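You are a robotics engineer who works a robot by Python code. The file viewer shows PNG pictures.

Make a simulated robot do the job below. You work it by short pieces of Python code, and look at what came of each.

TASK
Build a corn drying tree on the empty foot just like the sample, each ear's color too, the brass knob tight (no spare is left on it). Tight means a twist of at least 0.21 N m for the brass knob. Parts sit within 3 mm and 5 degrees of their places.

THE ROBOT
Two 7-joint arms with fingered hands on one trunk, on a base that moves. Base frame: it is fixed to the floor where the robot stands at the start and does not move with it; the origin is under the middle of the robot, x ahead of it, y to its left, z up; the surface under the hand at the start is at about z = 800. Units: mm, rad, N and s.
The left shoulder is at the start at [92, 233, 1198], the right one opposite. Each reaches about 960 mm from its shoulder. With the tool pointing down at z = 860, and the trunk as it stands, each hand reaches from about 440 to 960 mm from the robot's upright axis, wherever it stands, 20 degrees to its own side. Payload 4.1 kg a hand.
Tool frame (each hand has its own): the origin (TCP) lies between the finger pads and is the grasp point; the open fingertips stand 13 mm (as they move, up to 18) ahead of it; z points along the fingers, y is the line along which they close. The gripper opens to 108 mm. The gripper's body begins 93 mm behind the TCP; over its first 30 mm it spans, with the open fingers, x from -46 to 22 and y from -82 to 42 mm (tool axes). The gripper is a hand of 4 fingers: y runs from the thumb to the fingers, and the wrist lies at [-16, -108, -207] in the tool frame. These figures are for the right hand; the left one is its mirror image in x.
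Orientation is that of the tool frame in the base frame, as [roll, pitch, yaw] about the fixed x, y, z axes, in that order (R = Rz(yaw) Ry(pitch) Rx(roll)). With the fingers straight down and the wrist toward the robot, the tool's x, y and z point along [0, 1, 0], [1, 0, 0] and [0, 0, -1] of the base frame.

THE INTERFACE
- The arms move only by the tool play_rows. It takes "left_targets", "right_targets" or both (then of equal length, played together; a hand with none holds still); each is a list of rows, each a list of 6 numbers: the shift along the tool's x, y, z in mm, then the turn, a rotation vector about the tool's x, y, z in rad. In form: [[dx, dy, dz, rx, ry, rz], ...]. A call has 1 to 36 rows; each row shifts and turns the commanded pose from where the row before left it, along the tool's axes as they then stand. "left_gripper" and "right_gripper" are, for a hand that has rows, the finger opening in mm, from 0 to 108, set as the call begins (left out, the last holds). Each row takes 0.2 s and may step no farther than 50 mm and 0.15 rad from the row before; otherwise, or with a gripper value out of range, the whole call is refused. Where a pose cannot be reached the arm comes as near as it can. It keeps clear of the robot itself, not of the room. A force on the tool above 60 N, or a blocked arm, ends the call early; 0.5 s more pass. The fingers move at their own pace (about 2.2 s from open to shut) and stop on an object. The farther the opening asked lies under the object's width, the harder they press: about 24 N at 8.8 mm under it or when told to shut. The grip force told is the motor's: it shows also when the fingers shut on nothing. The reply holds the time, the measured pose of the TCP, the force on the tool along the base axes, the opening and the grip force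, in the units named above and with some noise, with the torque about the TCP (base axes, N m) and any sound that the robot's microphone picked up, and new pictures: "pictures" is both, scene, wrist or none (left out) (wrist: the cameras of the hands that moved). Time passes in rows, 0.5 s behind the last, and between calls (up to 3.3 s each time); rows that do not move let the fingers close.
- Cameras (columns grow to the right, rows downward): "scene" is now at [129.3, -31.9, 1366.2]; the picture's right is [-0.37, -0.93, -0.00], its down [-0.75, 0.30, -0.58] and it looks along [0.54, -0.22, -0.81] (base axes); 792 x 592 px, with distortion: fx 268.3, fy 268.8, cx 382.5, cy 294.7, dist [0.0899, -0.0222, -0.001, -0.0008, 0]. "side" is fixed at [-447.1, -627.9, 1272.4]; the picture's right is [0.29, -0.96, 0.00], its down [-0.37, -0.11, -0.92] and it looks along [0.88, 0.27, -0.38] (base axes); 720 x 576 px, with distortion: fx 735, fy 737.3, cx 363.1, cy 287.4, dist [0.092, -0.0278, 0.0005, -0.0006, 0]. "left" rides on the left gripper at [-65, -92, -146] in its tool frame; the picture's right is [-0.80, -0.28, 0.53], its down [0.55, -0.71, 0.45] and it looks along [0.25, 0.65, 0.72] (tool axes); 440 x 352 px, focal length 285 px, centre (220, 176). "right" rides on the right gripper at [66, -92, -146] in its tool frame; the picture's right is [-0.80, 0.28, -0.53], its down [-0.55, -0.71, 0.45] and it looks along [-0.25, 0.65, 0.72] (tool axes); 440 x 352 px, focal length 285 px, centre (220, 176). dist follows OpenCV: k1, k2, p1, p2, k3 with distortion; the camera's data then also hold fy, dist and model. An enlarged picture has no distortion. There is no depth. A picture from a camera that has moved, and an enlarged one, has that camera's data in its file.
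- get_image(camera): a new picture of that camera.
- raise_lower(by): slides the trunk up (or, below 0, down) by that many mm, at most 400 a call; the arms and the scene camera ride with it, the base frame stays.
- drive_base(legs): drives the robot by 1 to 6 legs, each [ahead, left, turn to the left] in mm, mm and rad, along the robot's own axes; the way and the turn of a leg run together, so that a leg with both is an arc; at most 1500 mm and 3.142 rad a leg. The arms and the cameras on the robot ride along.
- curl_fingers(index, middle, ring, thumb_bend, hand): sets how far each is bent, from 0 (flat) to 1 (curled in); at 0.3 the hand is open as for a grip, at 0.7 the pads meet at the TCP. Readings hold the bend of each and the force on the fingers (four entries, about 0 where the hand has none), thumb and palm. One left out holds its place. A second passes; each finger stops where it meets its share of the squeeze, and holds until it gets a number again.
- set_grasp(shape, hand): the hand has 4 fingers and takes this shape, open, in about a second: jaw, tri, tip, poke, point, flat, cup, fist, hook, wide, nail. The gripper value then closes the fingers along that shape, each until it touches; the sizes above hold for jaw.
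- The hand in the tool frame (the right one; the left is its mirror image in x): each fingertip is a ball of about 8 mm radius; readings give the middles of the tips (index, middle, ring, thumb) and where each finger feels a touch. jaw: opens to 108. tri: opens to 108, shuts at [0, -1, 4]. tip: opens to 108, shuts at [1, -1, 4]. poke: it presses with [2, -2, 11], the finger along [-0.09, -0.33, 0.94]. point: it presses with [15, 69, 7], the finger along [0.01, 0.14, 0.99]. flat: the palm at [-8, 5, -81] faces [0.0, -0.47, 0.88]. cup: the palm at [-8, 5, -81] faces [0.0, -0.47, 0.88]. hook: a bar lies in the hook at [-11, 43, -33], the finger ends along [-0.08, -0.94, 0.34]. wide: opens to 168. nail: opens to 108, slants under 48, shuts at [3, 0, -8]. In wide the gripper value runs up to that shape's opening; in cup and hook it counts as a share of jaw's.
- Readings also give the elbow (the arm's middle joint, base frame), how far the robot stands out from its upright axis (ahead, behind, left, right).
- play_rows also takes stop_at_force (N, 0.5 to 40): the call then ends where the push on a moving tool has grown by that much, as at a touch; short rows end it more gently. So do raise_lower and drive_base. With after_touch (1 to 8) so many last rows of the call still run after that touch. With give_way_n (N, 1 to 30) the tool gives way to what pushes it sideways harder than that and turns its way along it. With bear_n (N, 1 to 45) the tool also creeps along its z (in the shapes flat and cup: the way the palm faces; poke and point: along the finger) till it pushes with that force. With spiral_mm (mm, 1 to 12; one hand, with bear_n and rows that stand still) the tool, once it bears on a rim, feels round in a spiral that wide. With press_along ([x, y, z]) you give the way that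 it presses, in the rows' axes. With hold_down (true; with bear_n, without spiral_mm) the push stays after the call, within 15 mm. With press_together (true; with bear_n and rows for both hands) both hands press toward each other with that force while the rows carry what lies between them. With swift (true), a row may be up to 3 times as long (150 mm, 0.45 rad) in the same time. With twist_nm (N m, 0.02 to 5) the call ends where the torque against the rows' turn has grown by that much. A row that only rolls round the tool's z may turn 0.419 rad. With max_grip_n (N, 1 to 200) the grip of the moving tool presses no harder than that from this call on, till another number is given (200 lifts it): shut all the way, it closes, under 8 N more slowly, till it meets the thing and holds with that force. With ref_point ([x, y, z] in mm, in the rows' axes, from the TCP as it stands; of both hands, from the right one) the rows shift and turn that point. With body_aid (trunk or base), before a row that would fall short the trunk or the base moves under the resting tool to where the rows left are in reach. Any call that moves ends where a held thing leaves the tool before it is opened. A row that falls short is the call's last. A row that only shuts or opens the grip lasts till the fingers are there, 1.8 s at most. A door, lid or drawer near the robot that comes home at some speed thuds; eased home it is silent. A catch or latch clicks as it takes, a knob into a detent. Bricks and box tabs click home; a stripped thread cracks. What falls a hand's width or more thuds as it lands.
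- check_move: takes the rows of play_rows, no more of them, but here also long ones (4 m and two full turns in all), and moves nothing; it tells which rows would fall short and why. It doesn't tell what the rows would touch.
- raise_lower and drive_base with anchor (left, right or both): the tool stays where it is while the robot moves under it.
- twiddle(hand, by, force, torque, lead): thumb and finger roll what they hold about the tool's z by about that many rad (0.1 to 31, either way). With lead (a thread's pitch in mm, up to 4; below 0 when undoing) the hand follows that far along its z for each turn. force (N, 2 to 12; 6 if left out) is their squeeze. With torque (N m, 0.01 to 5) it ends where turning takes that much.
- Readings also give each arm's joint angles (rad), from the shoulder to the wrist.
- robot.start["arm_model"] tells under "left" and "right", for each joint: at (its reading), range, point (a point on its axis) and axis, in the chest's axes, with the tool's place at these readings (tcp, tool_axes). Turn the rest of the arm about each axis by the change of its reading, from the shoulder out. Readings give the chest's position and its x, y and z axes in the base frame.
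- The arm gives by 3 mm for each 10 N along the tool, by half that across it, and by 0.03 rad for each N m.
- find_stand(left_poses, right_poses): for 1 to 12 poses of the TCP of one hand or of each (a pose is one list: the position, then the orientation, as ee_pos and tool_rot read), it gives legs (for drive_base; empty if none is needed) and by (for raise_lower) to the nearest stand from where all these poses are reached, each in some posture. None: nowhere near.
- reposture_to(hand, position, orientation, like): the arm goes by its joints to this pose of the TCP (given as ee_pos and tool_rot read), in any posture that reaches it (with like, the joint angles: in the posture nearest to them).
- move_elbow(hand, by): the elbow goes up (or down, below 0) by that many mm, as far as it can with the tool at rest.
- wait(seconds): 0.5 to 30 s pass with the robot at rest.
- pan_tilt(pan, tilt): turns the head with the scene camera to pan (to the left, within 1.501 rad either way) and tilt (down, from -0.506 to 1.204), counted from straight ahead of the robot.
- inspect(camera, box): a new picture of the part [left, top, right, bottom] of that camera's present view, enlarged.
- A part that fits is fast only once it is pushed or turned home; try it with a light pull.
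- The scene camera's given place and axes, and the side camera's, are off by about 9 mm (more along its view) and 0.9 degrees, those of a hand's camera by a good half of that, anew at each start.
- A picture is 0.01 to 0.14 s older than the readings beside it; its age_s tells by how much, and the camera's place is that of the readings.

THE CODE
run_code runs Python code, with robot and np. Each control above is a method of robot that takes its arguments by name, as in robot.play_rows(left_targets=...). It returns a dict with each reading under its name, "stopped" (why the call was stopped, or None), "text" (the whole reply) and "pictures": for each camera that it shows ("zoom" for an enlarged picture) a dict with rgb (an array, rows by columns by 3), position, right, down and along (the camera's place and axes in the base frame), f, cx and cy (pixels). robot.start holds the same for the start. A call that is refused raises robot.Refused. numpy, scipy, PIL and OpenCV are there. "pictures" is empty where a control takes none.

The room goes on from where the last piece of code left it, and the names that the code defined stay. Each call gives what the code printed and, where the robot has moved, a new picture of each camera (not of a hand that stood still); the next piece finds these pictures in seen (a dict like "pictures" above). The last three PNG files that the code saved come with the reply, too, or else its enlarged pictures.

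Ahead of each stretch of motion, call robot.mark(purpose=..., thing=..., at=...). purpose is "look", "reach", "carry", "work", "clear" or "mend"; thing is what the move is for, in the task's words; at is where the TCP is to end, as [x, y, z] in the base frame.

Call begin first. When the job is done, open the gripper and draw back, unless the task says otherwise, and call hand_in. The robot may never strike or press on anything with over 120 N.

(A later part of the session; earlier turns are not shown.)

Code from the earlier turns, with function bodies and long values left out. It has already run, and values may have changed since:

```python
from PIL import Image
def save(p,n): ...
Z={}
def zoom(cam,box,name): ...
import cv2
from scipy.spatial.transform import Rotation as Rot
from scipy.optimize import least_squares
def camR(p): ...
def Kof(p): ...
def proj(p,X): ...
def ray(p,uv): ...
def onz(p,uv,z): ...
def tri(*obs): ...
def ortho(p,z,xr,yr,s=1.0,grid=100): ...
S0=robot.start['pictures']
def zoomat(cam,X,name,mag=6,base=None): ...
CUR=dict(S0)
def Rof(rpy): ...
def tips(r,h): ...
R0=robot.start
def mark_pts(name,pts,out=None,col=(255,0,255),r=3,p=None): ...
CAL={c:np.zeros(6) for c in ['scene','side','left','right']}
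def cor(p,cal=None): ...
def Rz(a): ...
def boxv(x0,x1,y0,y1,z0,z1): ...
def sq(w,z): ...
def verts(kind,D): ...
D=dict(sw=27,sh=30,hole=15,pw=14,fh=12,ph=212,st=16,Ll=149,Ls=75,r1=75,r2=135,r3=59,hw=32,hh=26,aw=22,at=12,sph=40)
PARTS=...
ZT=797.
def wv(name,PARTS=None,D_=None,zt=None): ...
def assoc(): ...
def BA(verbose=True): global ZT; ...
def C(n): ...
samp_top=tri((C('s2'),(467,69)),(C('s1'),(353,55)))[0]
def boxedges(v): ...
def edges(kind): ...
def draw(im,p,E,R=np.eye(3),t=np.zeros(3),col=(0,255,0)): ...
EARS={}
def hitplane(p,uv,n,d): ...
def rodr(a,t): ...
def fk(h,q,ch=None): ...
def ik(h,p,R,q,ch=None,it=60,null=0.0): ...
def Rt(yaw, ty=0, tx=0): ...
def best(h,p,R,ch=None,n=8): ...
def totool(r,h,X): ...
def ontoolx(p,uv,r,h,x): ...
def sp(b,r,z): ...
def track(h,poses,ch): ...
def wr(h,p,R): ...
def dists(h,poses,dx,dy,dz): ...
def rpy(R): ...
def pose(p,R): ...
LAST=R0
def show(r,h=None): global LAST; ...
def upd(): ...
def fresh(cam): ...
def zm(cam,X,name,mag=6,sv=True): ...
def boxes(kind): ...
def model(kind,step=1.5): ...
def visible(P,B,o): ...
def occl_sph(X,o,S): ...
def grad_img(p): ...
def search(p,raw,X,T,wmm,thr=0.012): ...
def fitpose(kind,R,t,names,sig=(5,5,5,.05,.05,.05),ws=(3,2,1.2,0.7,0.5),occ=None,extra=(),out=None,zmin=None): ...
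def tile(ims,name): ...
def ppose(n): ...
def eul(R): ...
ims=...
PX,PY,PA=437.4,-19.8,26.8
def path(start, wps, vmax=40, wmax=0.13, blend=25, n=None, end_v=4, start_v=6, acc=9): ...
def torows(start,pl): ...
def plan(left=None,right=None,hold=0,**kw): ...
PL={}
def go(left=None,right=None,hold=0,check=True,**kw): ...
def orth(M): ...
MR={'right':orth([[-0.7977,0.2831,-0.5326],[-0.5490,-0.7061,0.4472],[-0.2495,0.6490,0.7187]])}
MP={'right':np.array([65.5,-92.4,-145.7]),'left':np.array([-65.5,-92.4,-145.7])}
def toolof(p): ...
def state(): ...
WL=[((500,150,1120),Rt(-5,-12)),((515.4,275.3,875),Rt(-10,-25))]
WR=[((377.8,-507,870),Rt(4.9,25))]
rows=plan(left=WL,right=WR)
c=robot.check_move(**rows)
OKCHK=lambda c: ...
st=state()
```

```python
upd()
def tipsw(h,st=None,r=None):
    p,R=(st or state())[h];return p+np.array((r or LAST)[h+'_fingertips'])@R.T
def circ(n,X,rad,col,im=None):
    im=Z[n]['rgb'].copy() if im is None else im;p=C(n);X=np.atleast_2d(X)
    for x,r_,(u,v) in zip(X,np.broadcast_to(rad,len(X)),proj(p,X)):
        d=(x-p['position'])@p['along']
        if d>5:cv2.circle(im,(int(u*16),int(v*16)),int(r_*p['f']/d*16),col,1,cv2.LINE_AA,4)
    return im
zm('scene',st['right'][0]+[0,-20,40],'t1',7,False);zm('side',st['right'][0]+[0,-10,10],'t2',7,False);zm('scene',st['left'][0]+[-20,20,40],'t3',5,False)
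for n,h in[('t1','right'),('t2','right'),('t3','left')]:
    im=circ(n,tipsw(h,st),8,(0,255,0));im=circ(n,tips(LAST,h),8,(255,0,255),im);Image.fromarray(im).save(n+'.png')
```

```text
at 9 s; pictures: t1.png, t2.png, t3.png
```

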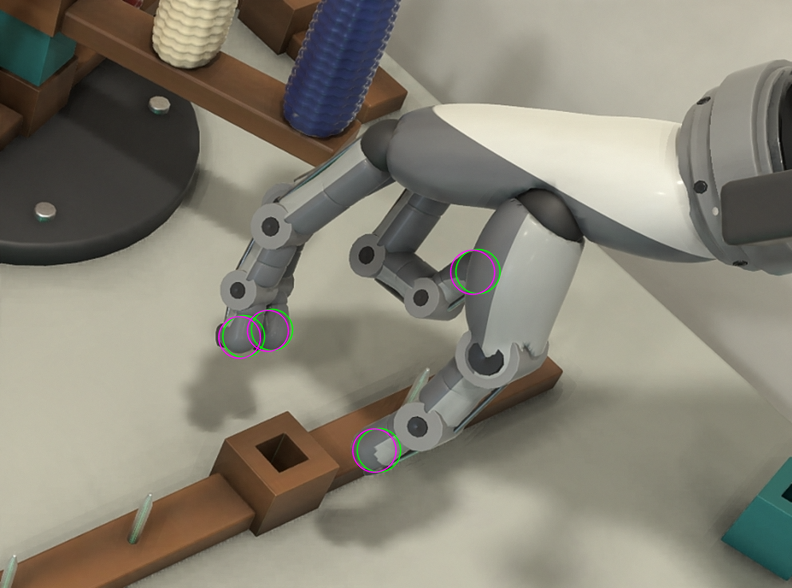

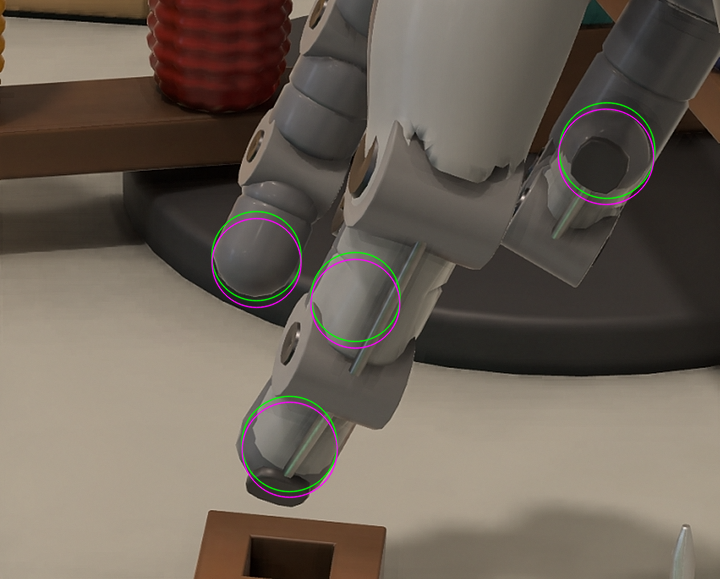

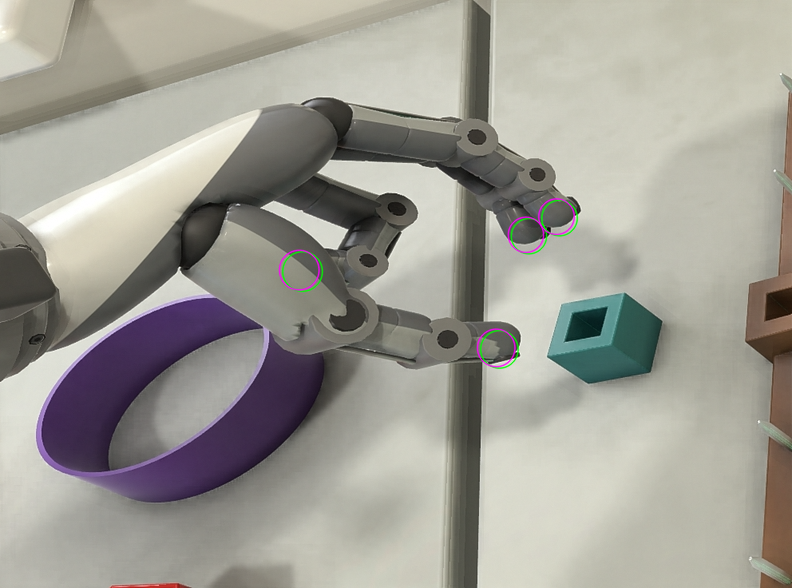

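```python
def otx(n,uv,h,x,st):
    p,R=st[h];return (hitplane(C(n),[uv],R[:,0],R[:,0]@p+x)[0]-p)@R
for nm,uv,x in[('iDIP',(237,290),18),('iPIP',(271,226),20),('iMCP',(380,145),14),('rPIP',(366,255),-21),('rDIP',(422,297),-19),('tIP',(417,426),8),('tMCP',(486,359),10),('tCMC',(550,215),12),('palm',(450,205),5),('back',(450,104),5),('back2',(680,124),-5),('heel',(700,260),-5),('fl1',(715,100),-16),('fl2',(745,275),-16)]:print(nm,otx('t1',uv,'right',x,st))
for nm,uv,x in[('iDIP',(538,175),-18),('iPIP',(477,137),-20),('iMCP',(330,120),-14),('rPIP',(397,210),21),('rDIP',(369,261),19),('tIP',(447,339),-8),('tMCP',(348,315),-10),('tCMC',(205,232),-12)]:print('L',nm,otx('t3',uv,'left',x,st))
def handsph(h,op=50,ring=True):
    S=[]
    def chain(a,b,ra,rb):
        a=np.array(a,float);b=np.array(b,float);n=int(np.linalg.norm(b-a)/6)+2
        for s in np.linspace(0,1,n):S.append([*(a+s*(b-a)),ra+s*(rb-ra)])
    o=op/2+8;d=op-50
    for x,xm in((9.5,12),(-10,-10)):
        tip=(x,o,5);dip=(x,38+0.33*d,-14);pip=(x+0.5,43+0.2*d,-39);mcp=(xm,24,-84)
        chain(tip,dip,8.3,9);chain(dip,pip,9,10);chain(pip,mcp,10,12)
    chain((-27,-7,-59),(-28,7,-45),8.3,9);chain((-28,7,-45),(-30,30,-45),9,10);chain((-30,30,-45),(-32,24,-88),10,12)
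    chain((-3,-o,3),(-2,-39-0.33*d,-19),9,11);chain((-2,-39-0.33*d,-19),(-3,-39-0.1*d,-50),11,14);chain((-3,-39-0.1*d,-50),(0,-28,-75),15,20);chain((0,-28,-75),(2,-22,-98),20,18)
    for x in(5,-12,-31):chain((x,15,-95),(x*0.6-6,-45,-140),20,24)
    chain((-16,-60,-148),(-16,-108,-207),42,48)
    chain((66,-95,-152),(66,-95,-152),24,24);chain((60,-100,-160),(10,-85,-165),12,14)
    S=np.array(S)
    if h=='left':S[:,0]*=-1
    return S
def handw(h,pose,op=50):
    S=handsph(h,op);return np.c_[S[:,:3]@pose[1].T+pose[0],S[:,3]]
for n,h in[('t1','right'),('t3','left')]:
    S=handw(h,st[h],50 if h=='right' else 46);Image.fromarray(circ(n,S[::2,:3],S[::2,3],(0,255,0))).save(n+'.png')
CALOBS={'left':[],'right':[]}
def addcal(h,part,names,op=50,pose=None):
    R,t=pose or ppose(part);kind=PARTS[part][0]
    for n in names:CALOBS[h].append((n,kind,R,t,handw(h,toolof(Z[n]),op)[:-9]))
def calib(h,ws=(5,3,2,1.2,0.7,0.5),pts=()):
    for w in ws:
        M=[]
        for n,kind,R,t,occ in CALOBS[h]:
            P,T,B=model(kind);p=C(n);X=P@R.T+t;v=visible(P,B,(p['position']-t)@R)&occl_sph(X,p['position'],occ+[0,0,0,2])
            if v.sum()<3:continue
            m,nn,ok,pm=search(p,Z[n],X[v],T[v]@R.T,w);M.append((n,X[v][ok],m[ok],nn[ok],pm))
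        def res(x): return [((proj(cor(Z[n],{h:x}),X)-m)*nn).sum(1)/pm for n,X,m,nn,pm in M if len(X)]
        sc=max(0.25,w/3);sig=np.array([3,3,4,.006,.006,.006])
        def f(x):
            r=np.concatenate(res(x))/sc;e=[(proj(cor(Z[n],{h:x}),X)-uv).ravel()/s for n,X,uv,s in pts]
            return np.concatenate([np.sign(r)*np.sqrt(np.log1p(r*r))*0.3,x/sig]+e)
        CAL[h]=least_squares(f,CAL[h],x_scale=sig).x
    print(h,CAL[h][:3],np.degrees(CAL[h][3:]),[(len(r),round(float(np.median(np.abs(r))),2)) for r in res(CAL[h])])
for nm,X,mg in[('r1',[378,-440,810],2),('r2',[443,-257,815],4),('r3',[292,-400,815],3),('r4',[388,-620,810],3)]:zm('right',X,nm,mg,False)
for nm,X,mg in[('l1',[494,192,815],3),('l2',[515,275,815],4),('l3',[600,185,815],3),('l4',[430,196,815],3)]:zm('left',X,nm,mg,False)
addcal('right','L1',['r1','r4']);addcal('right','A',['r2']);addcal('right','S1',['r3']);addcal('right','L1',['hr0'],108)
addcal('left','L2',['l1','l3','l4']);addcal('left','C',['l2'])
calib('right');calib('left')
ims=[]
for n,part in[('r1','L1'),('r2','A'),('l1','L2'),('l2','C')]:
    im=Z[n]['rgb'].copy();draw(im,C(n),edges(PARTS[part][0]),*ppose(part));ims.append(im)
tile(ims,'cal')
```

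```text
iDIP [18.   41.23 -9.88]
iPIP [ 20.    45.06 -37.53]
iMCP [ 14.    33.42 -83.39]
rPIP [-21.    27.89 -37.87]
rDIP [-19.    -0.8  -41.93]
tIP [  8.   -42.37 -18.38]
tMCP [ 10.   -45.49 -53.37]
tCMC [  12.    -29.74 -103.02]
palm [  5.     2.79 -81.29]
back [   5.     26.59 -106.35]
back2 [  -5.    -35.45 -144.59]
heel [  -5.    -70.11 -117.57]
fl1 [ -16.    -34.5  -153.74]
fl2 [ -16.    -80.11 -119.71]
L iDIP [-18.    40.94 -12.54]
L iPIP [-20.    46.12 -39.82]
L iMCP [-14.    32.59 -86.03]
L rPIP [ 21.    27.3  -40.46]
L rDIP [ 19.    -0.5  -44.04]
L tIP [ -8.   -39.55 -21.09]
L tMCP [-10.   -42.47 -55.82]
L tCMC [ -12.    -28.   -105.56]
Traceback (most recent call last):
  File "code23", line 49, in <module>
    calib('right');calib('left')
    ~~~~~^^^^^^^^^
  File "code23", line 43, in calib
    CAL[h]=least_squares(f,CAL[h],x_scale=sig).x
           ~~~~~~~~~~~~~^^^^^^^^^^^^^^^^^^^^^^
  File "code23", line 41, in f
    r=np.concatenate(res(x))/sc;e=[(proj(cor(Z[n],{h:x}),X)-uv).ravel()/s for n,X,uv,s in pts]
      ~~~~~~~~~~~~~~^^^^^^^^
ValueError: need at least one array to concatenate
at 9 s; pictures: t1.png, t3.png
```

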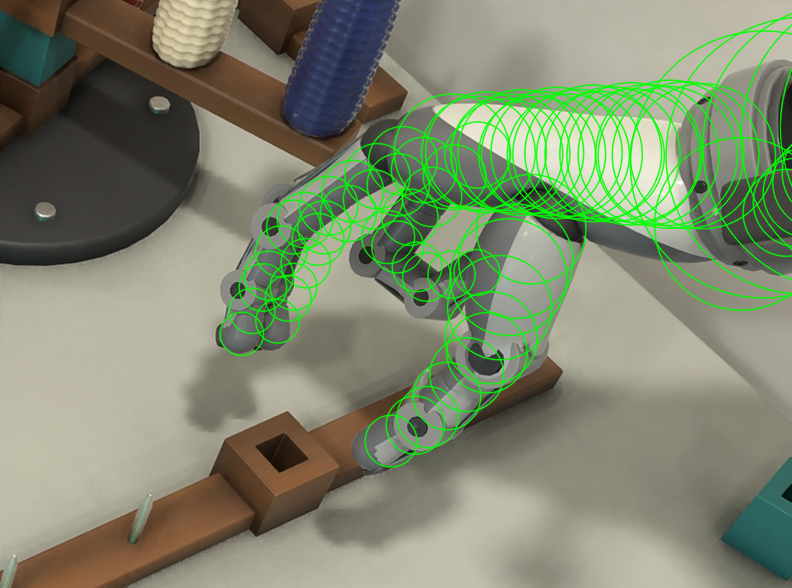

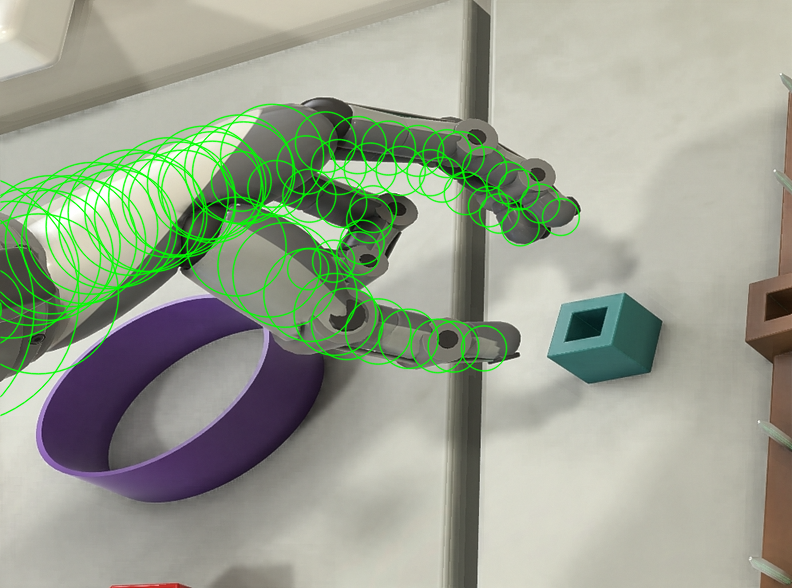

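```python
def handsph(h,op=50,cam=True):
    S=[]
    def chain(a,b,ra,rb):
        a=np.array(a,float);b=np.array(b,float);n=int(np.linalg.norm(b-a)/6)+2
        for s in np.linspace(0,1,n):S.append([*(a+s*(b-a)),ra+s*(rb-ra)])
    o=op/2+8;d=op-50
    for x,xm,e in((9.5,14,0),(-10,-9,5)):
        tip=(x,o,5);dip=(x,42+0.33*d+e,-11);pip=(x+1,46+0.2*d+e*1.6,-38);mcp=(xm,32+e,-84)
        chain(tip,dip,8.3,10);chain(dip,pip,10,11);chain(pip,mcp,10,12)
    chain((-27,-7,-59),(-28,-1,-43),8.3,10);chain((-28,-1,-43),(-30,28,-39),10,11);chain((-30,28,-39),(-34,28,-88),10,12)
    chain((-3,-o,5),(-2,-42-0.33*d,-19),9.5,11);chain((-2,-42-0.33*d,-19),(-3,-45-0.1*d,-54),11,16);chain((-3,-45-0.1*d,-54),(0,-34,-78),16,21);chain((0,-34,-78),(2,-28,-100),21,19)
    for x in(5,-12,-31):chain((x,15,-95),(x*0.6-6,-50,-135),20,26)
    chain((-16,-60,-143),(-16,-108,-207),40,48)
    if cam:chain((66,-97,-155),(66,-97,-155),24,24);chain((60,-100,-160),(10,-85,-165),12,14)
    S=np.array(S)
    if h=='left':S[:,0]*=-1
    return S
def handw(h,pose,op=50,cam=True):
    S=handsph(h,op,cam);return np.c_[S[:,:3]@pose[1].T+pose[0],S[:,3]]
def addcal(h,part,names,op=50,pose=None):
    R,t=pose or ppose(part);kind=PARTS[part][0]
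    for n in names:CALOBS[h].append((n,kind,R,t,handw(h,toolof(Z[n]),op,False)))
CALOBS={'left':[],'right':[]}
addcal('right','L1',['r1','r4']);addcal('right','A',['r2']);addcal('right','S1',['r3']);addcal('right','L1',['hr0'],108)
addcal('left','L2',['l1','l3','l4']);addcal('left','C',['l2'])
calib('right');calib('left')
ims=[]
for n,part in[('r1','L1'),('r2','A'),('l1','L2'),('l2','C')]:
    im=Z[n]['rgb'].copy();draw(im,C(n),edges(PARTS[part][0]),*ppose(part));ims.append(im)
tile(ims,'cal')
ims=[]
for h in('right','left'):
    Z['cur']=CUR[h];im=circ('cur',tipsw(h,st),8,(0,255,0));im=circ('cur',np.array(list(EARS.values())),2,(255,0,255),im);ims.append(cv2.resize(im,None,fx=1.8,fy=1.8,interpolation=cv2.INTER_CUBIC))
tile(ims,'cal2')
```

```text
right [ 5.35 -2.6  -7.4 ] [-0.79  0.04 -0.3 ] [(215, 0.06), (28, 0.12), (173, 0.1), (70, 0.31), (442, 0.31)]
left [-0.13 -0.02 -0.33] [-0.34  0.45 -0.11] [(266, 0.08), (130, 0.08), (167, 0.11), (75, 0.04)]
at 9 s; pictures: cal.png, cal2.png
```

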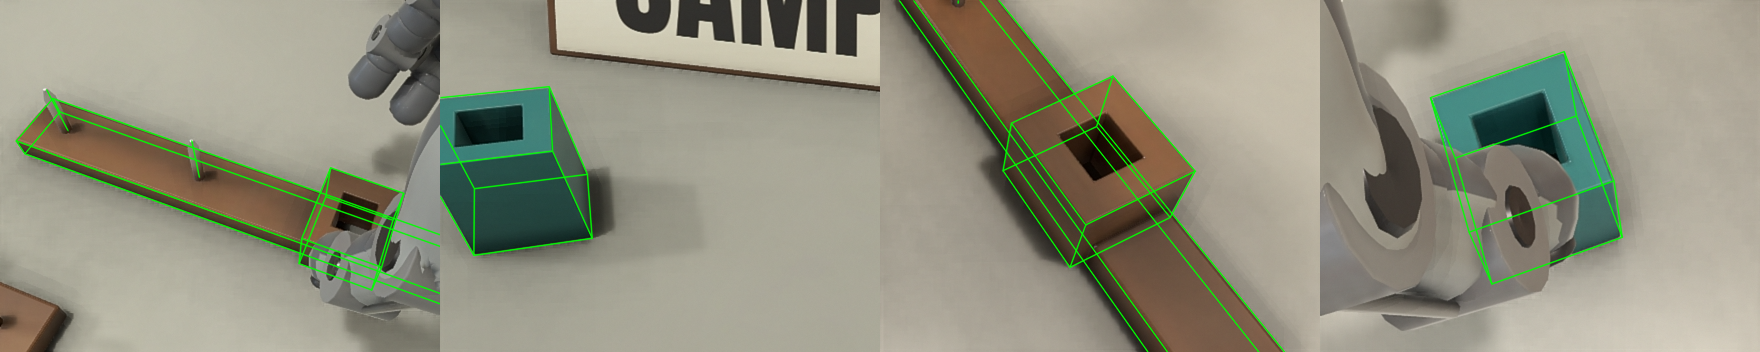

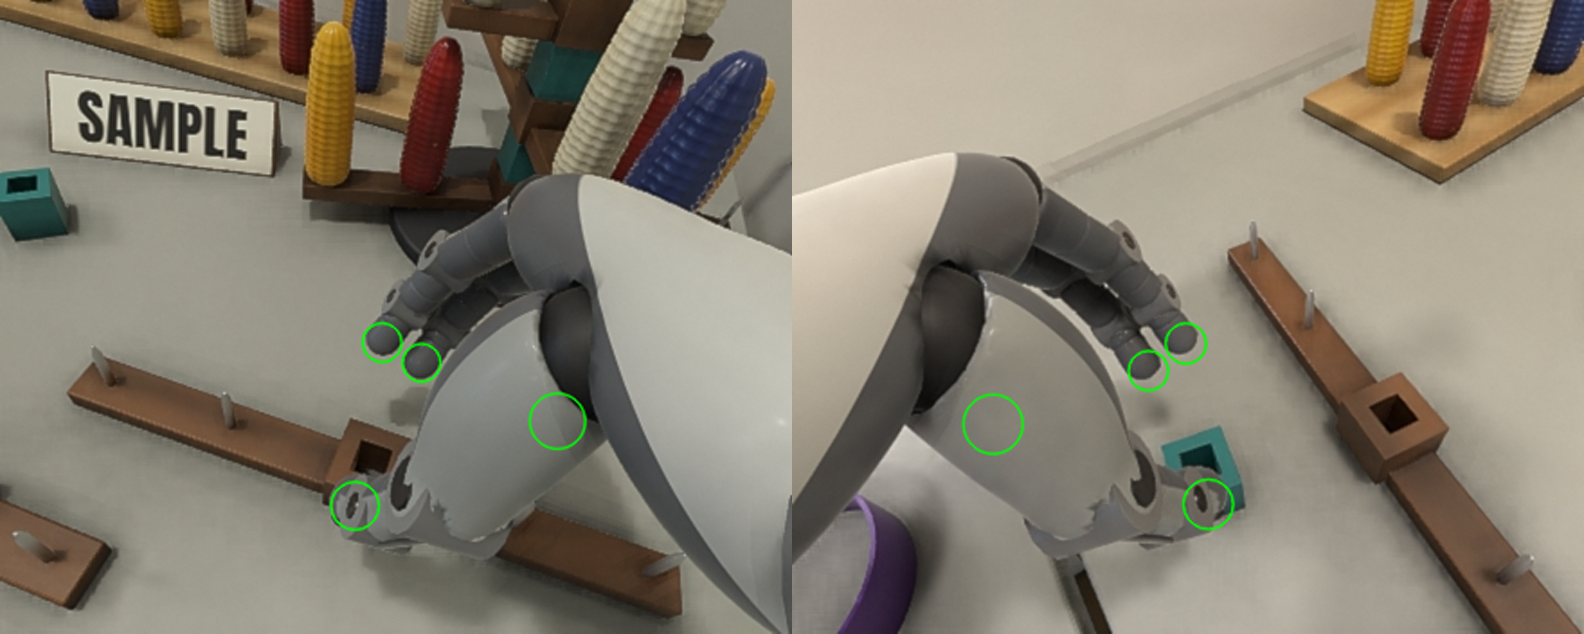

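```python
from scipy.spatial import cKDTree
def earprof(z): return np.interp(z,[0,3,10,40,60,75,85,92,96],[10.5,13,14.2,14.2,13.5,12.2,10.2,7,3])
def cylpts(base,prof,H,axisR=np.eye(3)):
    out=[]
    for z in np.arange(0,H+.1,3):
        a=np.linspace(0,2*np.pi,24,endpoint=False);out.append(np.c_[prof(z)*np.cos(a),prof(z)*np.sin(a),np.full(24,z)])
    return np.concatenate(out)@axisR.T+base
def knobprof(z): return np.interp(z,[0,16,23,51,57,76,85],[12,12,7.2,7.2,15,15,3])
def boxpts(b,s=3):
    g=[np.linspace(b[2*i],b[2*i+1],max(2,int((b[2*i+1]-b[2*i])/s)+1)) for i in range(3)];G=np.stack(np.meshgrid(*g),-1).reshape(-1,3)
    return G[np.any((np.abs(G-np.array(b[0::2]))<1e-6)|(np.abs(G-np.array(b[1::2]))<1e-6),axis=1)]
def partpts(kind):
    P=[boxpts(b) for b in boxes(kind)]
    if kind in'ls':
        for r in([D['r1'],D['r2']] if kind=='l' else[D['r3']]):
            for s in(-1,1):P.append(cylpts([s*r,0,11],lambda z:2.2,31)[::3])
    if kind=='post':P+=[cylpts([0,0,217],lambda z:4,18)]+[cylpts([0,0,15],lambda z:r,3) for r in range(15,86,5)]
    return np.concatenate(P)
LZ=[818.3,876.3,934.3,992.3]
ENV={}
for n in PARTS:R,t=ppose(n);ENV[n]=partpts(PARTS[n][0])@R.T+t
EZ=813.
fr=[k for k in EARS if k[0]=='F'];bk=[k for k in EARS if k[0]=='B']
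idx=np.array([[1,int(k[1]),k[0]=='B'] for k in EARS],float);co=np.linalg.lstsq(idx,np.array([v[:2] for v in EARS.values()]),rcond=None)[0];print(co,np.abs(idx@co-np.array([v[:2] for v in EARS.values()])).max())
for k,xy in zip(list(EARS),idx@co):EARS[k]=np.r_[xy,EZ];ENV[k]=cylpts(EARS[k],earprof,96)
S=[]
for i,k in enumerate('llss'):
    Rr=Rz(np.radians(115+90*i));t=np.r_[samp_top[:2],LZ[i]];S.append(partpts(k)@Rr.T+t);S.append(boxpts((-14,14,-14,14,28,58))@Rr.T+t)
    for r in([D['r1'],D['r2']] if k=='l' else[D['r3']]):
        for s in(-1,1):S.append(cylpts(Rr@[s*r,0,11]+t,earprof,97))
S.append(cylpts(np.r_[samp_top[:2],1020],knobprof,85));ENV['sample']=np.concatenate(S)
KN=np.array([744.,-537,ZT]);ENV['knob']=cylpts(KN,knobprof,85)
ENV['sign']=boxpts((-21,21,-78,78,0,43))@Rz(np.radians(22.6)).T+[551,-271,800]
WN=np.array([np.cos(np.radians(4)),np.sin(np.radians(4)),0]);WS=np.array([WN[1],-WN[0],0]);WC=np.array([872,-778,0])
def clear(h,poses,op=50,held=None,skip=(),top=4):
    res={};T={k:cKDTree(v) for k,v in ENV.items() if k not in skip}
    for i,ps in enumerate(poses):
        S=handw(h,ps,op);G=[('hand',S)]
        if held is not None:G.append(('held',np.c_[held@ps[1].T+ps[0],np.zeros(len(held))]))
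        for g,S in G:
            d={k:(t.query(S[:,:3],distance_upper_bound=150)[0]-S[:,3]).min() for k,t in T.items()}
            d['table']=(S[:,2]-S[:,3]).min()-ZT;d['back']=((WC-S[:,:3])@WN-S[:,3]).min();d['rwall']=((WC-S[:,:3])@WS-S[:,3]).min()
            for k,v in d.items():
                if v<res.get((g,k),(1e9,))[0]:res[(g,k)]=(round(float(v),1),i)
    return sorted(res.items(),key=lambda x:x[1])[:top]
def dense(h,wps,st=None,**kw):
    s=(st or state())[h];return path(s,wps,vmax=8,wmax=0.026,start_v=8,end_v=8,**kw)
def hubgrasp(h,part,heading,tilt,zg,off=3):
    k,x,y,a=PARTS[part];R=Rt(heading,tilt);d=R[:,0]*(1 if h=='right' else -1);d=d*[1,1,0];d/=np.linalg.norm(d)
    return np.array([x,y,ZT+zg])-off*d,R
G=hubgrasp('right','L1',4.9,25,21)
print(clear('right',dense('right',[G]),50))
robot.mark(purpose='reach',thing='long crossbar',at=G[0].tolist())
r=go(right=[G],vmax=20)
print(state()['right'][0]-G[0])
def shut(h,n=10,op=0):
    return show(robot.play_rows(**{h+'_targets':[[0.]*6],h+'_gripper':op},max_grip_n=n),h)
r=shut('right',12)
```

```text
[[657.15   9.64]
 [  6.94 -61.6 ]
 [ 82.16 -20.56]] 1.0178216605477246
[(('hand', 'table'), (3.9, 6)), (('hand', 'L1'), (7.7, 6)), (('hand', 'sample'), (38.1, 6)), (('hand', 'S1'), (87.8, 6))]
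4 rows
t 10.3 stopped: None
  right [378.7, -509.7, 820.8] [-3.141, -0.437, 1.657] F [0.1, -1.2, -0.6] T [-0.03, 0.01, -0.02] open 50.4 grip 0.1 ff [0.0, 0.0, 0.1, 0.1, 0.0, 0.0]
    q [0.157, 1.618, -1.047, 1.855, 0.145, 0.129, 1.689] elbow [23.7, -670.0, 1221.2] tips [[9.4, 31.8, 5.2], [-9.9, 33.8, 4.3], [-27.0, -7.1, -59.5], [-2.9, -33.3, 3.4]]
    right joints allow a turn about the tool's z of [2.618, -5.76]
[-0.49 -0.51 -1.25]
t 11.8 stopped: None
  right [378.6, -509.6, 821.1] [-3.138, -0.437, 1.654] F [-0.2, 0.1, 1.2] T [0.01, -0.02, 0.03] open 25.3 grip 11.9 ff [6.1, 3.4, 0.0, 0.0, 9.5, 0.0]
    q [0.155, 1.62, -1.045, 1.857, 0.145, 0.127, 1.691] elbow [23.7, -670.0, 1221.2] tips [[9.8, 17.9, 5.0], [-10.2, 18.7, 4.4], [-26.6, -6.8, -62.1], [-2.3, -24.6, 2.4]]
    left_mean force [0.02, -0.06, 0.05]
    right_mean force [0.16, -0.12, 0.17]
    right_touch [[9.6, 13.0, 5.5], [-9.6, 13.2, 3.9], None, [-0.8, -19.3, 2.7]]
    right joints allow a turn about the tool's z of [2.618, -5.76]
at 12 s; pictures: scene, right, side
```

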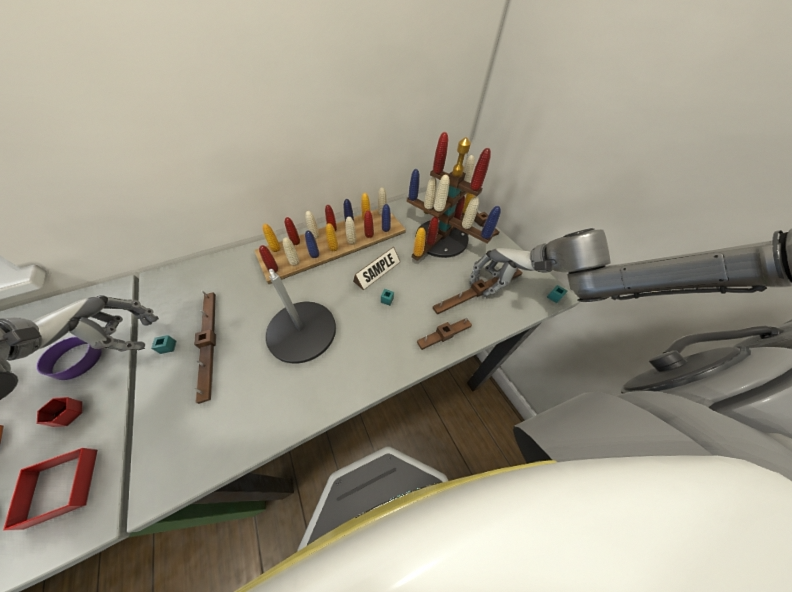

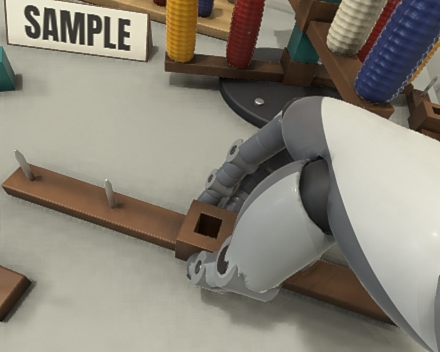

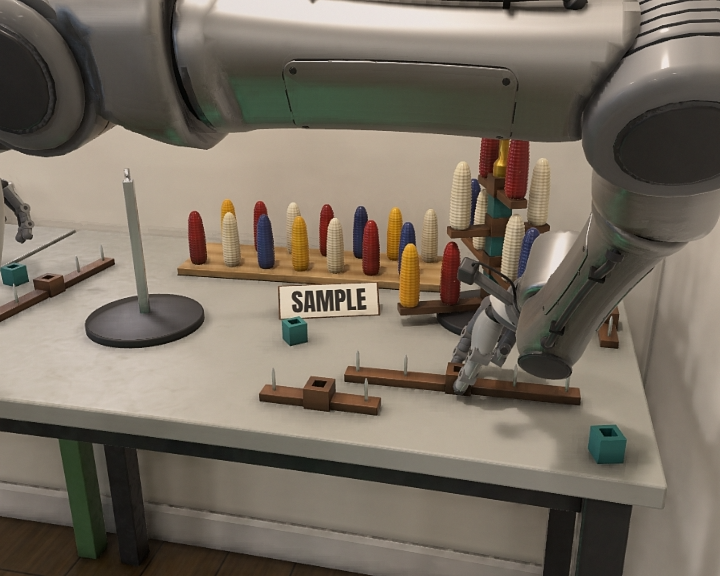

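```python
HELD={}
def measure(h,kind,guess=None,op=30,cams=('scene','side'),out='m',sig=(4,4,4,.04,.04,.04),ws=(4,2.5,1.5,0.8,0.5),wide=True):
    upd();st=state();p,R=st[h]
    Rg,tg=guess if guess is not None else(R@HELD[h][0],p+R@HELD[h][1])
    c=tg+Rg@[0,0,14];names=[]
    for cam in cams:zm(cam,c,'m'+cam,{'scene':7,'side':6}[cam] if kind=='sp' else {'scene':5,'side':4.5}[cam],False);names.append('m'+cam)
    zm(h,c,'mh',3.5,False);names.append('mh')
    if kind!='sp' and wide:zm(h,c+R[:,0]*(50 if h=='right' else -50),'mh2',1.6,False);names.append('mh2')
    Rc,tc,info=fitpose(kind,Rg,tg,names,sig=sig,ws=ws,occ=handw(h,st[h],op,False)+[0,0,0,1.5],out=out)
    HELD[h]=(R.T@Rc,R.T@(tc-p));print('part',tc,eul(Rc),info,'in hand',HELD[h][1]);return Rc,tc,st
def toolfor(h,Rp,tp):
    R=Rp@HELD[h][0].T;return np.array(tp,float)-R@HELD[h][1],R
def heldpts(h,kind,s=4): return partpts(kind)[::s]@HELD[h][0].T+HELD[h][1]
Rg,tg=ppose('L1')
Rc,tc,st=measure('right','l',(Rg,tg+[-3,0,0]))
del ENV['L1']
H1=toolfor('right',Rz(np.radians(PA+90)),[PX,PY,1043])
W=[(st['right'][0]+[0,3,70],st['right'][1]),((425,-290,1060),Rt(14,25)),(H1[0]+[0,-25,22],H1[1]),H1]
print(clear('right',dense('right',W)[3:],30,heldpts('right','l')))
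print(clear('right',[toolfor('right',Rz(np.radians(PA+90)),[PX,PY,z]) for z in np.arange(818,1040,10)],30))
rows=plan(right=W);print(robot.check_move(**rows)['text'])
```

```text
part [ 375.58 -506.16  800.38] [-0.65  0.03 95.53] {'mscene': (365, 0.14), 'mside': (262, 0.21), 'mh': (150, 0.19), 'mh2': (262, 0.29)} in hand [-5.42 -1.59 19.64]
[(('held', 'post'), (7.5, 74)), (('hand', 'post'), (18.7, 74)), (('held', 'table'), (31.5, 0)), (('hand', 'table'), (34.7, 0))]
[(('hand', 'post'), (2.7, 0)), (('hand', 'table'), (20.2, 0)), (('hand', 'sign'), (123.9, 0)), (('hand', 'F0red'), (139.0, 0))]
every row is in reach
right fingertips at the last pose, as now bent (base frame): [[452.0, -3.0, 1062.0], [461.0, -19.0, 1054.0], [457.0, -70.0, 1107.0], [419.0, -33.0, 1059.0]]
at 12 s; pictures: scene, side
```

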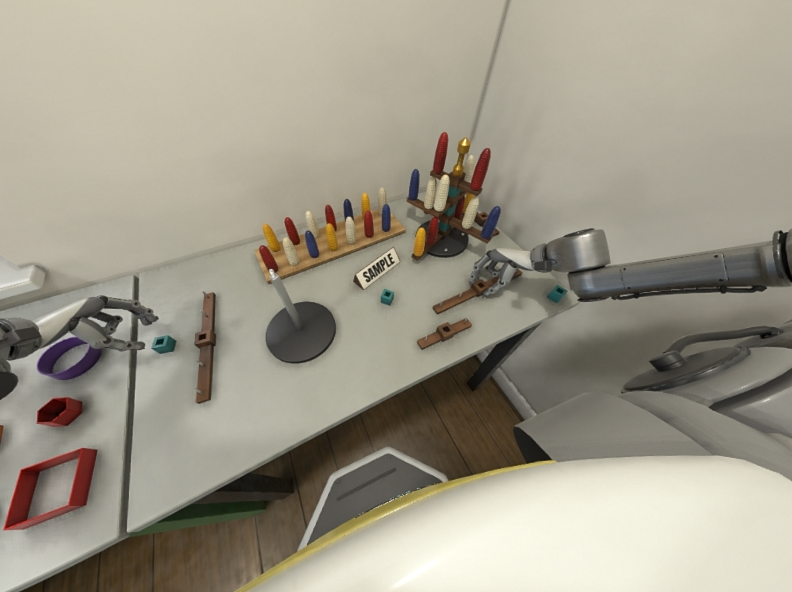

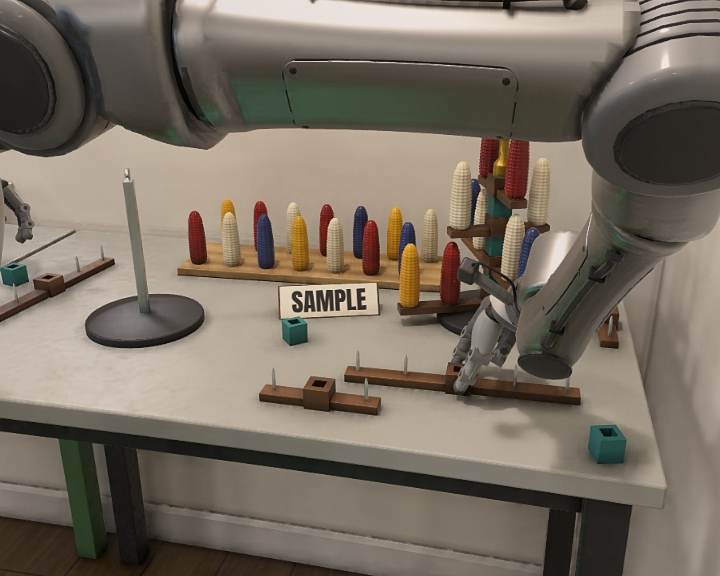

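```python
def tile(ims,name):
    H=480 if len(ims)>2 else 560
    ims=[cv2.resize(i,(int(H*1.3),H),interpolation=cv2.INTER_AREA if i.shape[0]>H else cv2.INTER_CUBIC) for i in ims]
    if len(ims)>2:
        if len(ims)%2:ims.append(np.zeros_like(ims[0]))
        im=np.concatenate([np.concatenate(ims[i:i+2],1) for i in range(0,len(ims),2)],0)
    else:im=np.concatenate(ims,1)
    Image.fromarray(im).save(name+'.png')
robot.mark(purpose='carry',thing='long crossbar',at=H1[0].tolist())
r=go(right=W)
Rc,tc,st=measure('right','l')
def postfit(h,names,op=30,zmin=150,out='pf'):
    R,t=ppose('post');st=state()
    Rc,tc,info=fitpose('post',R,t,names,sig=(2,2,.5,1e-4,1e-4,.02),ws=(1.5,1,0.6,0.4),occ=handw(h,st[h],op,False),zmin=zmin,out=out);print('post',tc,eul(Rc)[2].round(1),info);return Rc,tc
```

```text
19 rows
t 18.8 stopped: None
  right [441.2, -22.2, 1062.5] [-3.125, -0.436, 2.02] F [0.4, -0.4, -0.9] T [-0.01, 0.01, -0.01] open 23.5 grip 12.0 ff [7.2, 4.4, 0.0, 0.0, 11.7, 0.0]
    q [0.993, 0.709, -0.841, 2.306, 0.962, -1.344, 1.297] elbow [317.4, -462.9, 1104.6] tips [[9.7, 16.9, 4.3], [-10.2, 18.7, 4.4], [-27.1, -5.0, -71.1], [-0.2, -24.3, 2.5]]
    right_touch [[9.9, 12.9, 5.0], [-10.0, 14.5, 4.2], None, [-1.2, -18.0, 2.7]]
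    right joints allow a turn about the tool's z of [1.745, -4.014]
part [ 438.85  -19.31 1045.09] [  0.2   -0.03 118.5 ] {'mscene': (388, 0.21), 'mside': (245, 0.4), 'mh': (125, 0.27), 'mh2': (258, 0.35)} in hand [-4.52 -1.5  16.65]
at 19 s; pictures: scene, right, side, m.png
```

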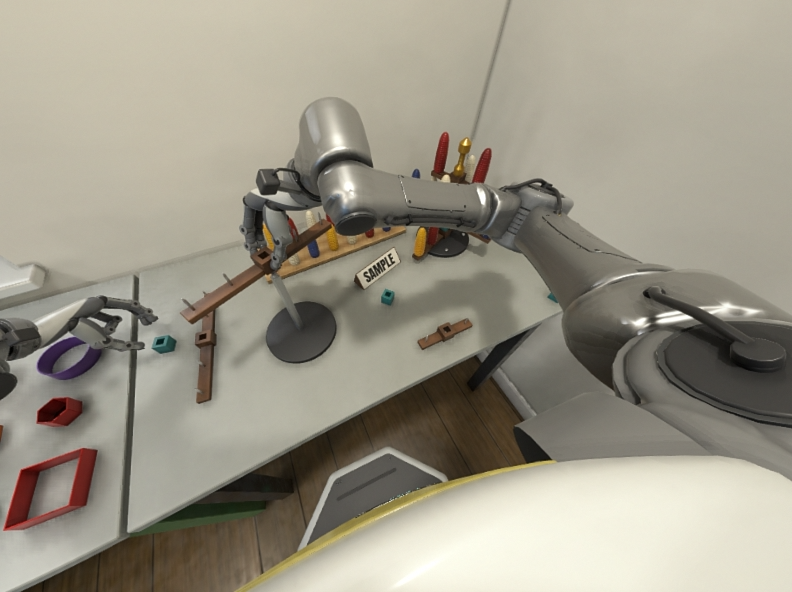

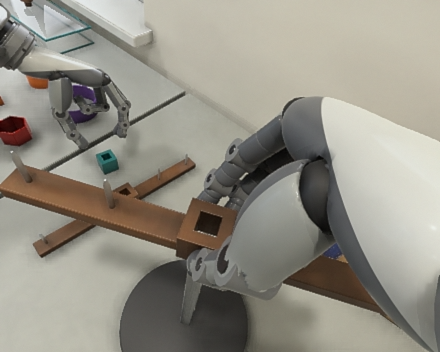

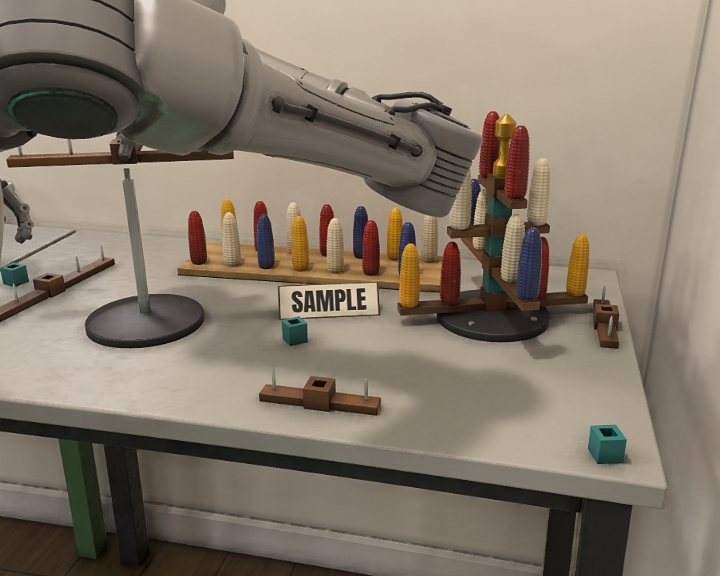

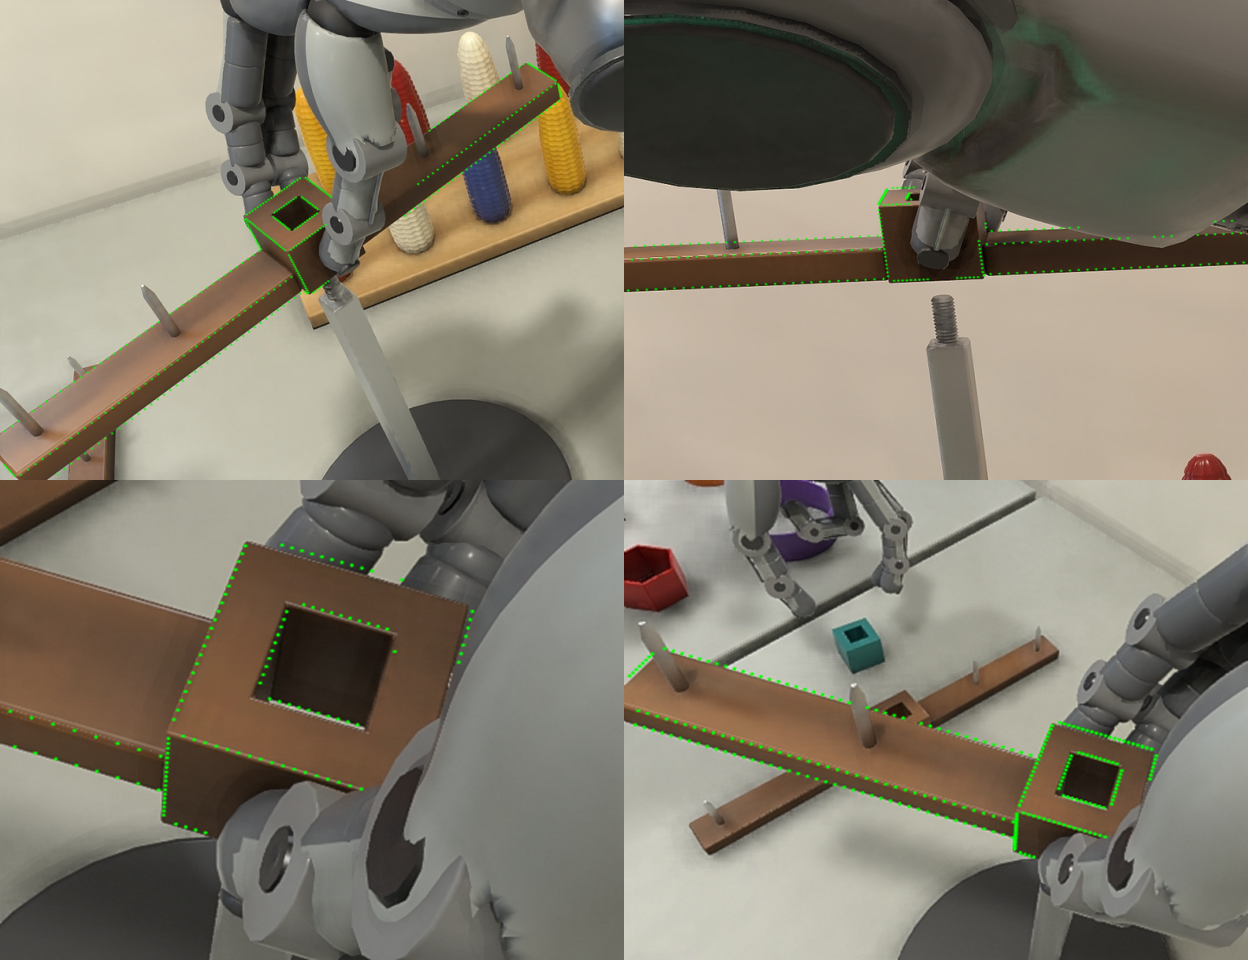

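```python
def measure(h,kind,guess=None,op=30,cams=('scene','side'),out='m',sig=(4,4,4,.04,.04,.04),ws=(3,2,1.2,0.7,0.4),hand=False,post=False):
    upd();st=state();p,R=st[h]
    for c in cams:fresh(c)
    Rg,tg=guess if guess is not None else(R@HELD[h][0],p+R@HELD[h][1])
    c=tg+Rg@[0,0,4 if post else 14];names=[]
    for cam in cams:zm(cam,c,'m'+cam,{'scene':8,'side':7}[cam] if kind=='sp' else {'scene':6,'side':5}[cam],False);names.append('m'+cam)
    if hand:zm(h,c,'mh',3,False);names.append('mh')
    Rc,tc,info=fitpose(kind,Rg,tg,names,sig=sig,ws=ws,occ=handw(h,st[h],op,False)+[0,0,0,1.0],out=out)
    HELD[h]=(R.T@Rc,R.T@(tc-p));print('part',tc,eul(Rc),info,'in hand',HELD[h][1]);return Rc,tc,st
Rc,tc,st=measure('right','l',post=True)
zm('scene',[PX,PY,1015],'cp',10,False);zm('side',[PX,PY,1015],'dp',10,False)
postfit('right',['cp','dp'],zmin=170)
print(Rc,st['right'][0])
```

```text
part [ 440.34  -18.92 1044.38] [ -0.75  -0.07 118.47] {'mscene': (368, 0.16), 'mside': (234, 0.14)} in hand [-5.08  0.03 17.14]
post [436.96 -20.08 800.84] 27.5 {'cp': (74, 0.18), 'dp': (75, 0.09)}
[[-0.48 -0.88 -0.01]
 [ 0.88 -0.48 -0.01]
 [ 0.   -0.01  1.  ]] [ 441.74  -21.21 1062.06]
at 19 s; pictures: m.png, pf.png
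```

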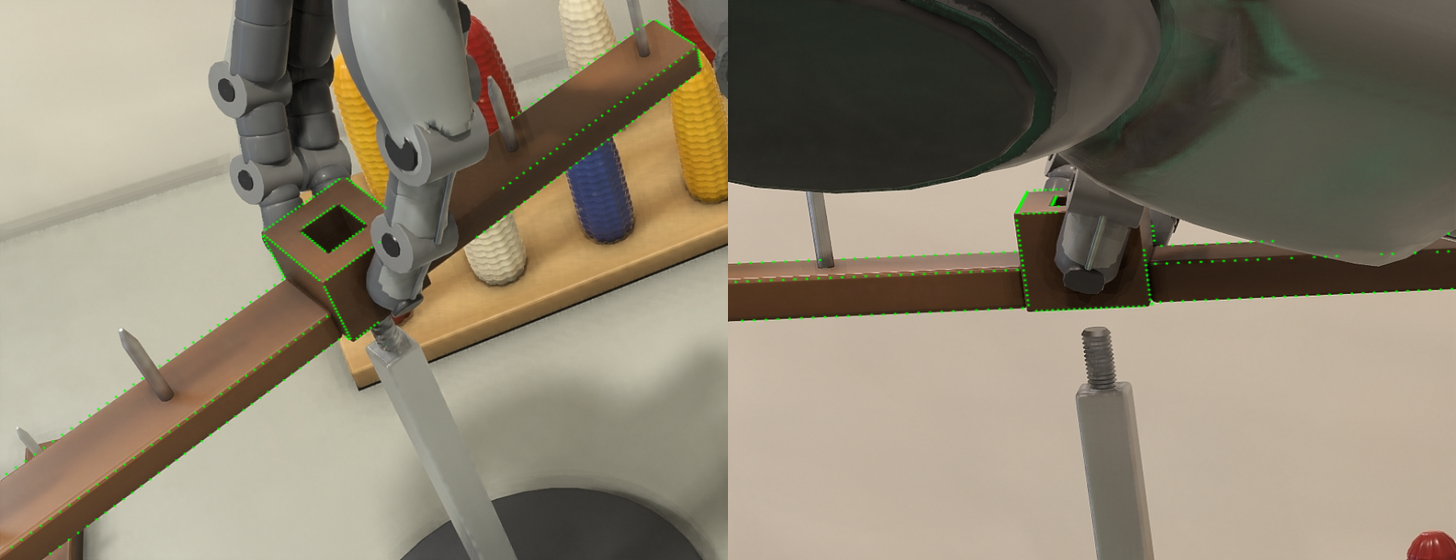

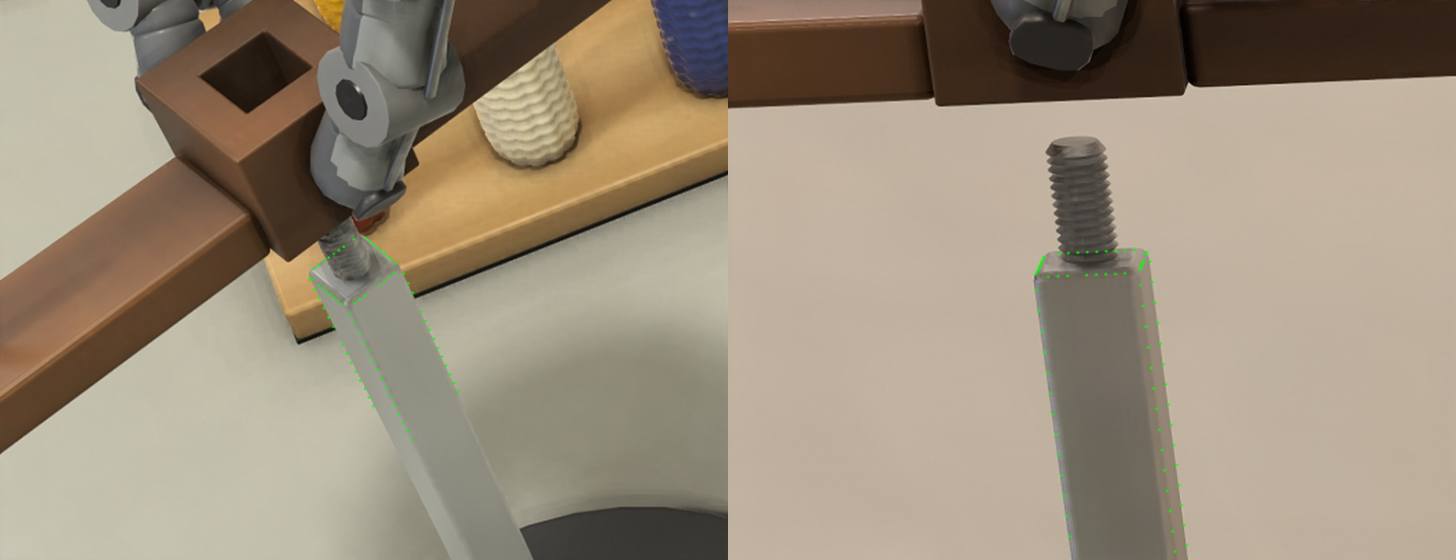

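```python
PX,PY,PA=437.1,-20.0,27.0;PARTS['post']=['post',PX,PY,PA]
Rp=Rz(np.radians(PA+90))
r=go(right=[toolfor('right',Rp,[PX,PY,1039]),toolfor('right',Rp,[PX,PY,1020.5])],vmax=5,wmax=0.03,blend=3,start_v=3,end_v=3,stop_at_force=4)
Rc,tc,st=measure('right','l',post=True)
```

```text
6 rows
t 20.5 stopped: None
  right [437.7, -22.1, 1038.5] [-3.115, -0.428, 1.992] F [-0.3, -0.4, -1.1] T [-0.01, 0.01, 0.0] open 23.2 grip 11.8 ff [7.2, 4.5, 0.0, 0.1, 11.8, 0.0]
    q [0.949, 0.698, -0.878, 2.314, 0.89, -1.344, 1.312] elbow [308.6, -466.3, 1081.5] tips [[9.7, 16.9, 4.3], [-10.2, 18.7, 4.4], [-27.1, -5.0, -71.1], [-2.0, -23.4, 3.0]]
    right_touch [[10.4, 13.4, 5.0], [-9.9, 14.0, 3.4], None, [-1.6, -18.3, 3.4]]
    right joints allow a turn about the tool's z of [1.745, -4.189]
part [ 436.28  -20.23 1019.58] [ -0.61   0.25 117.15] {'mscene': (348, 0.19), 'mside': (258, 0.12)} in hand [-5.72  0.74 18.  ]
at 21 s; pictures: scene, right, side, m.png
```

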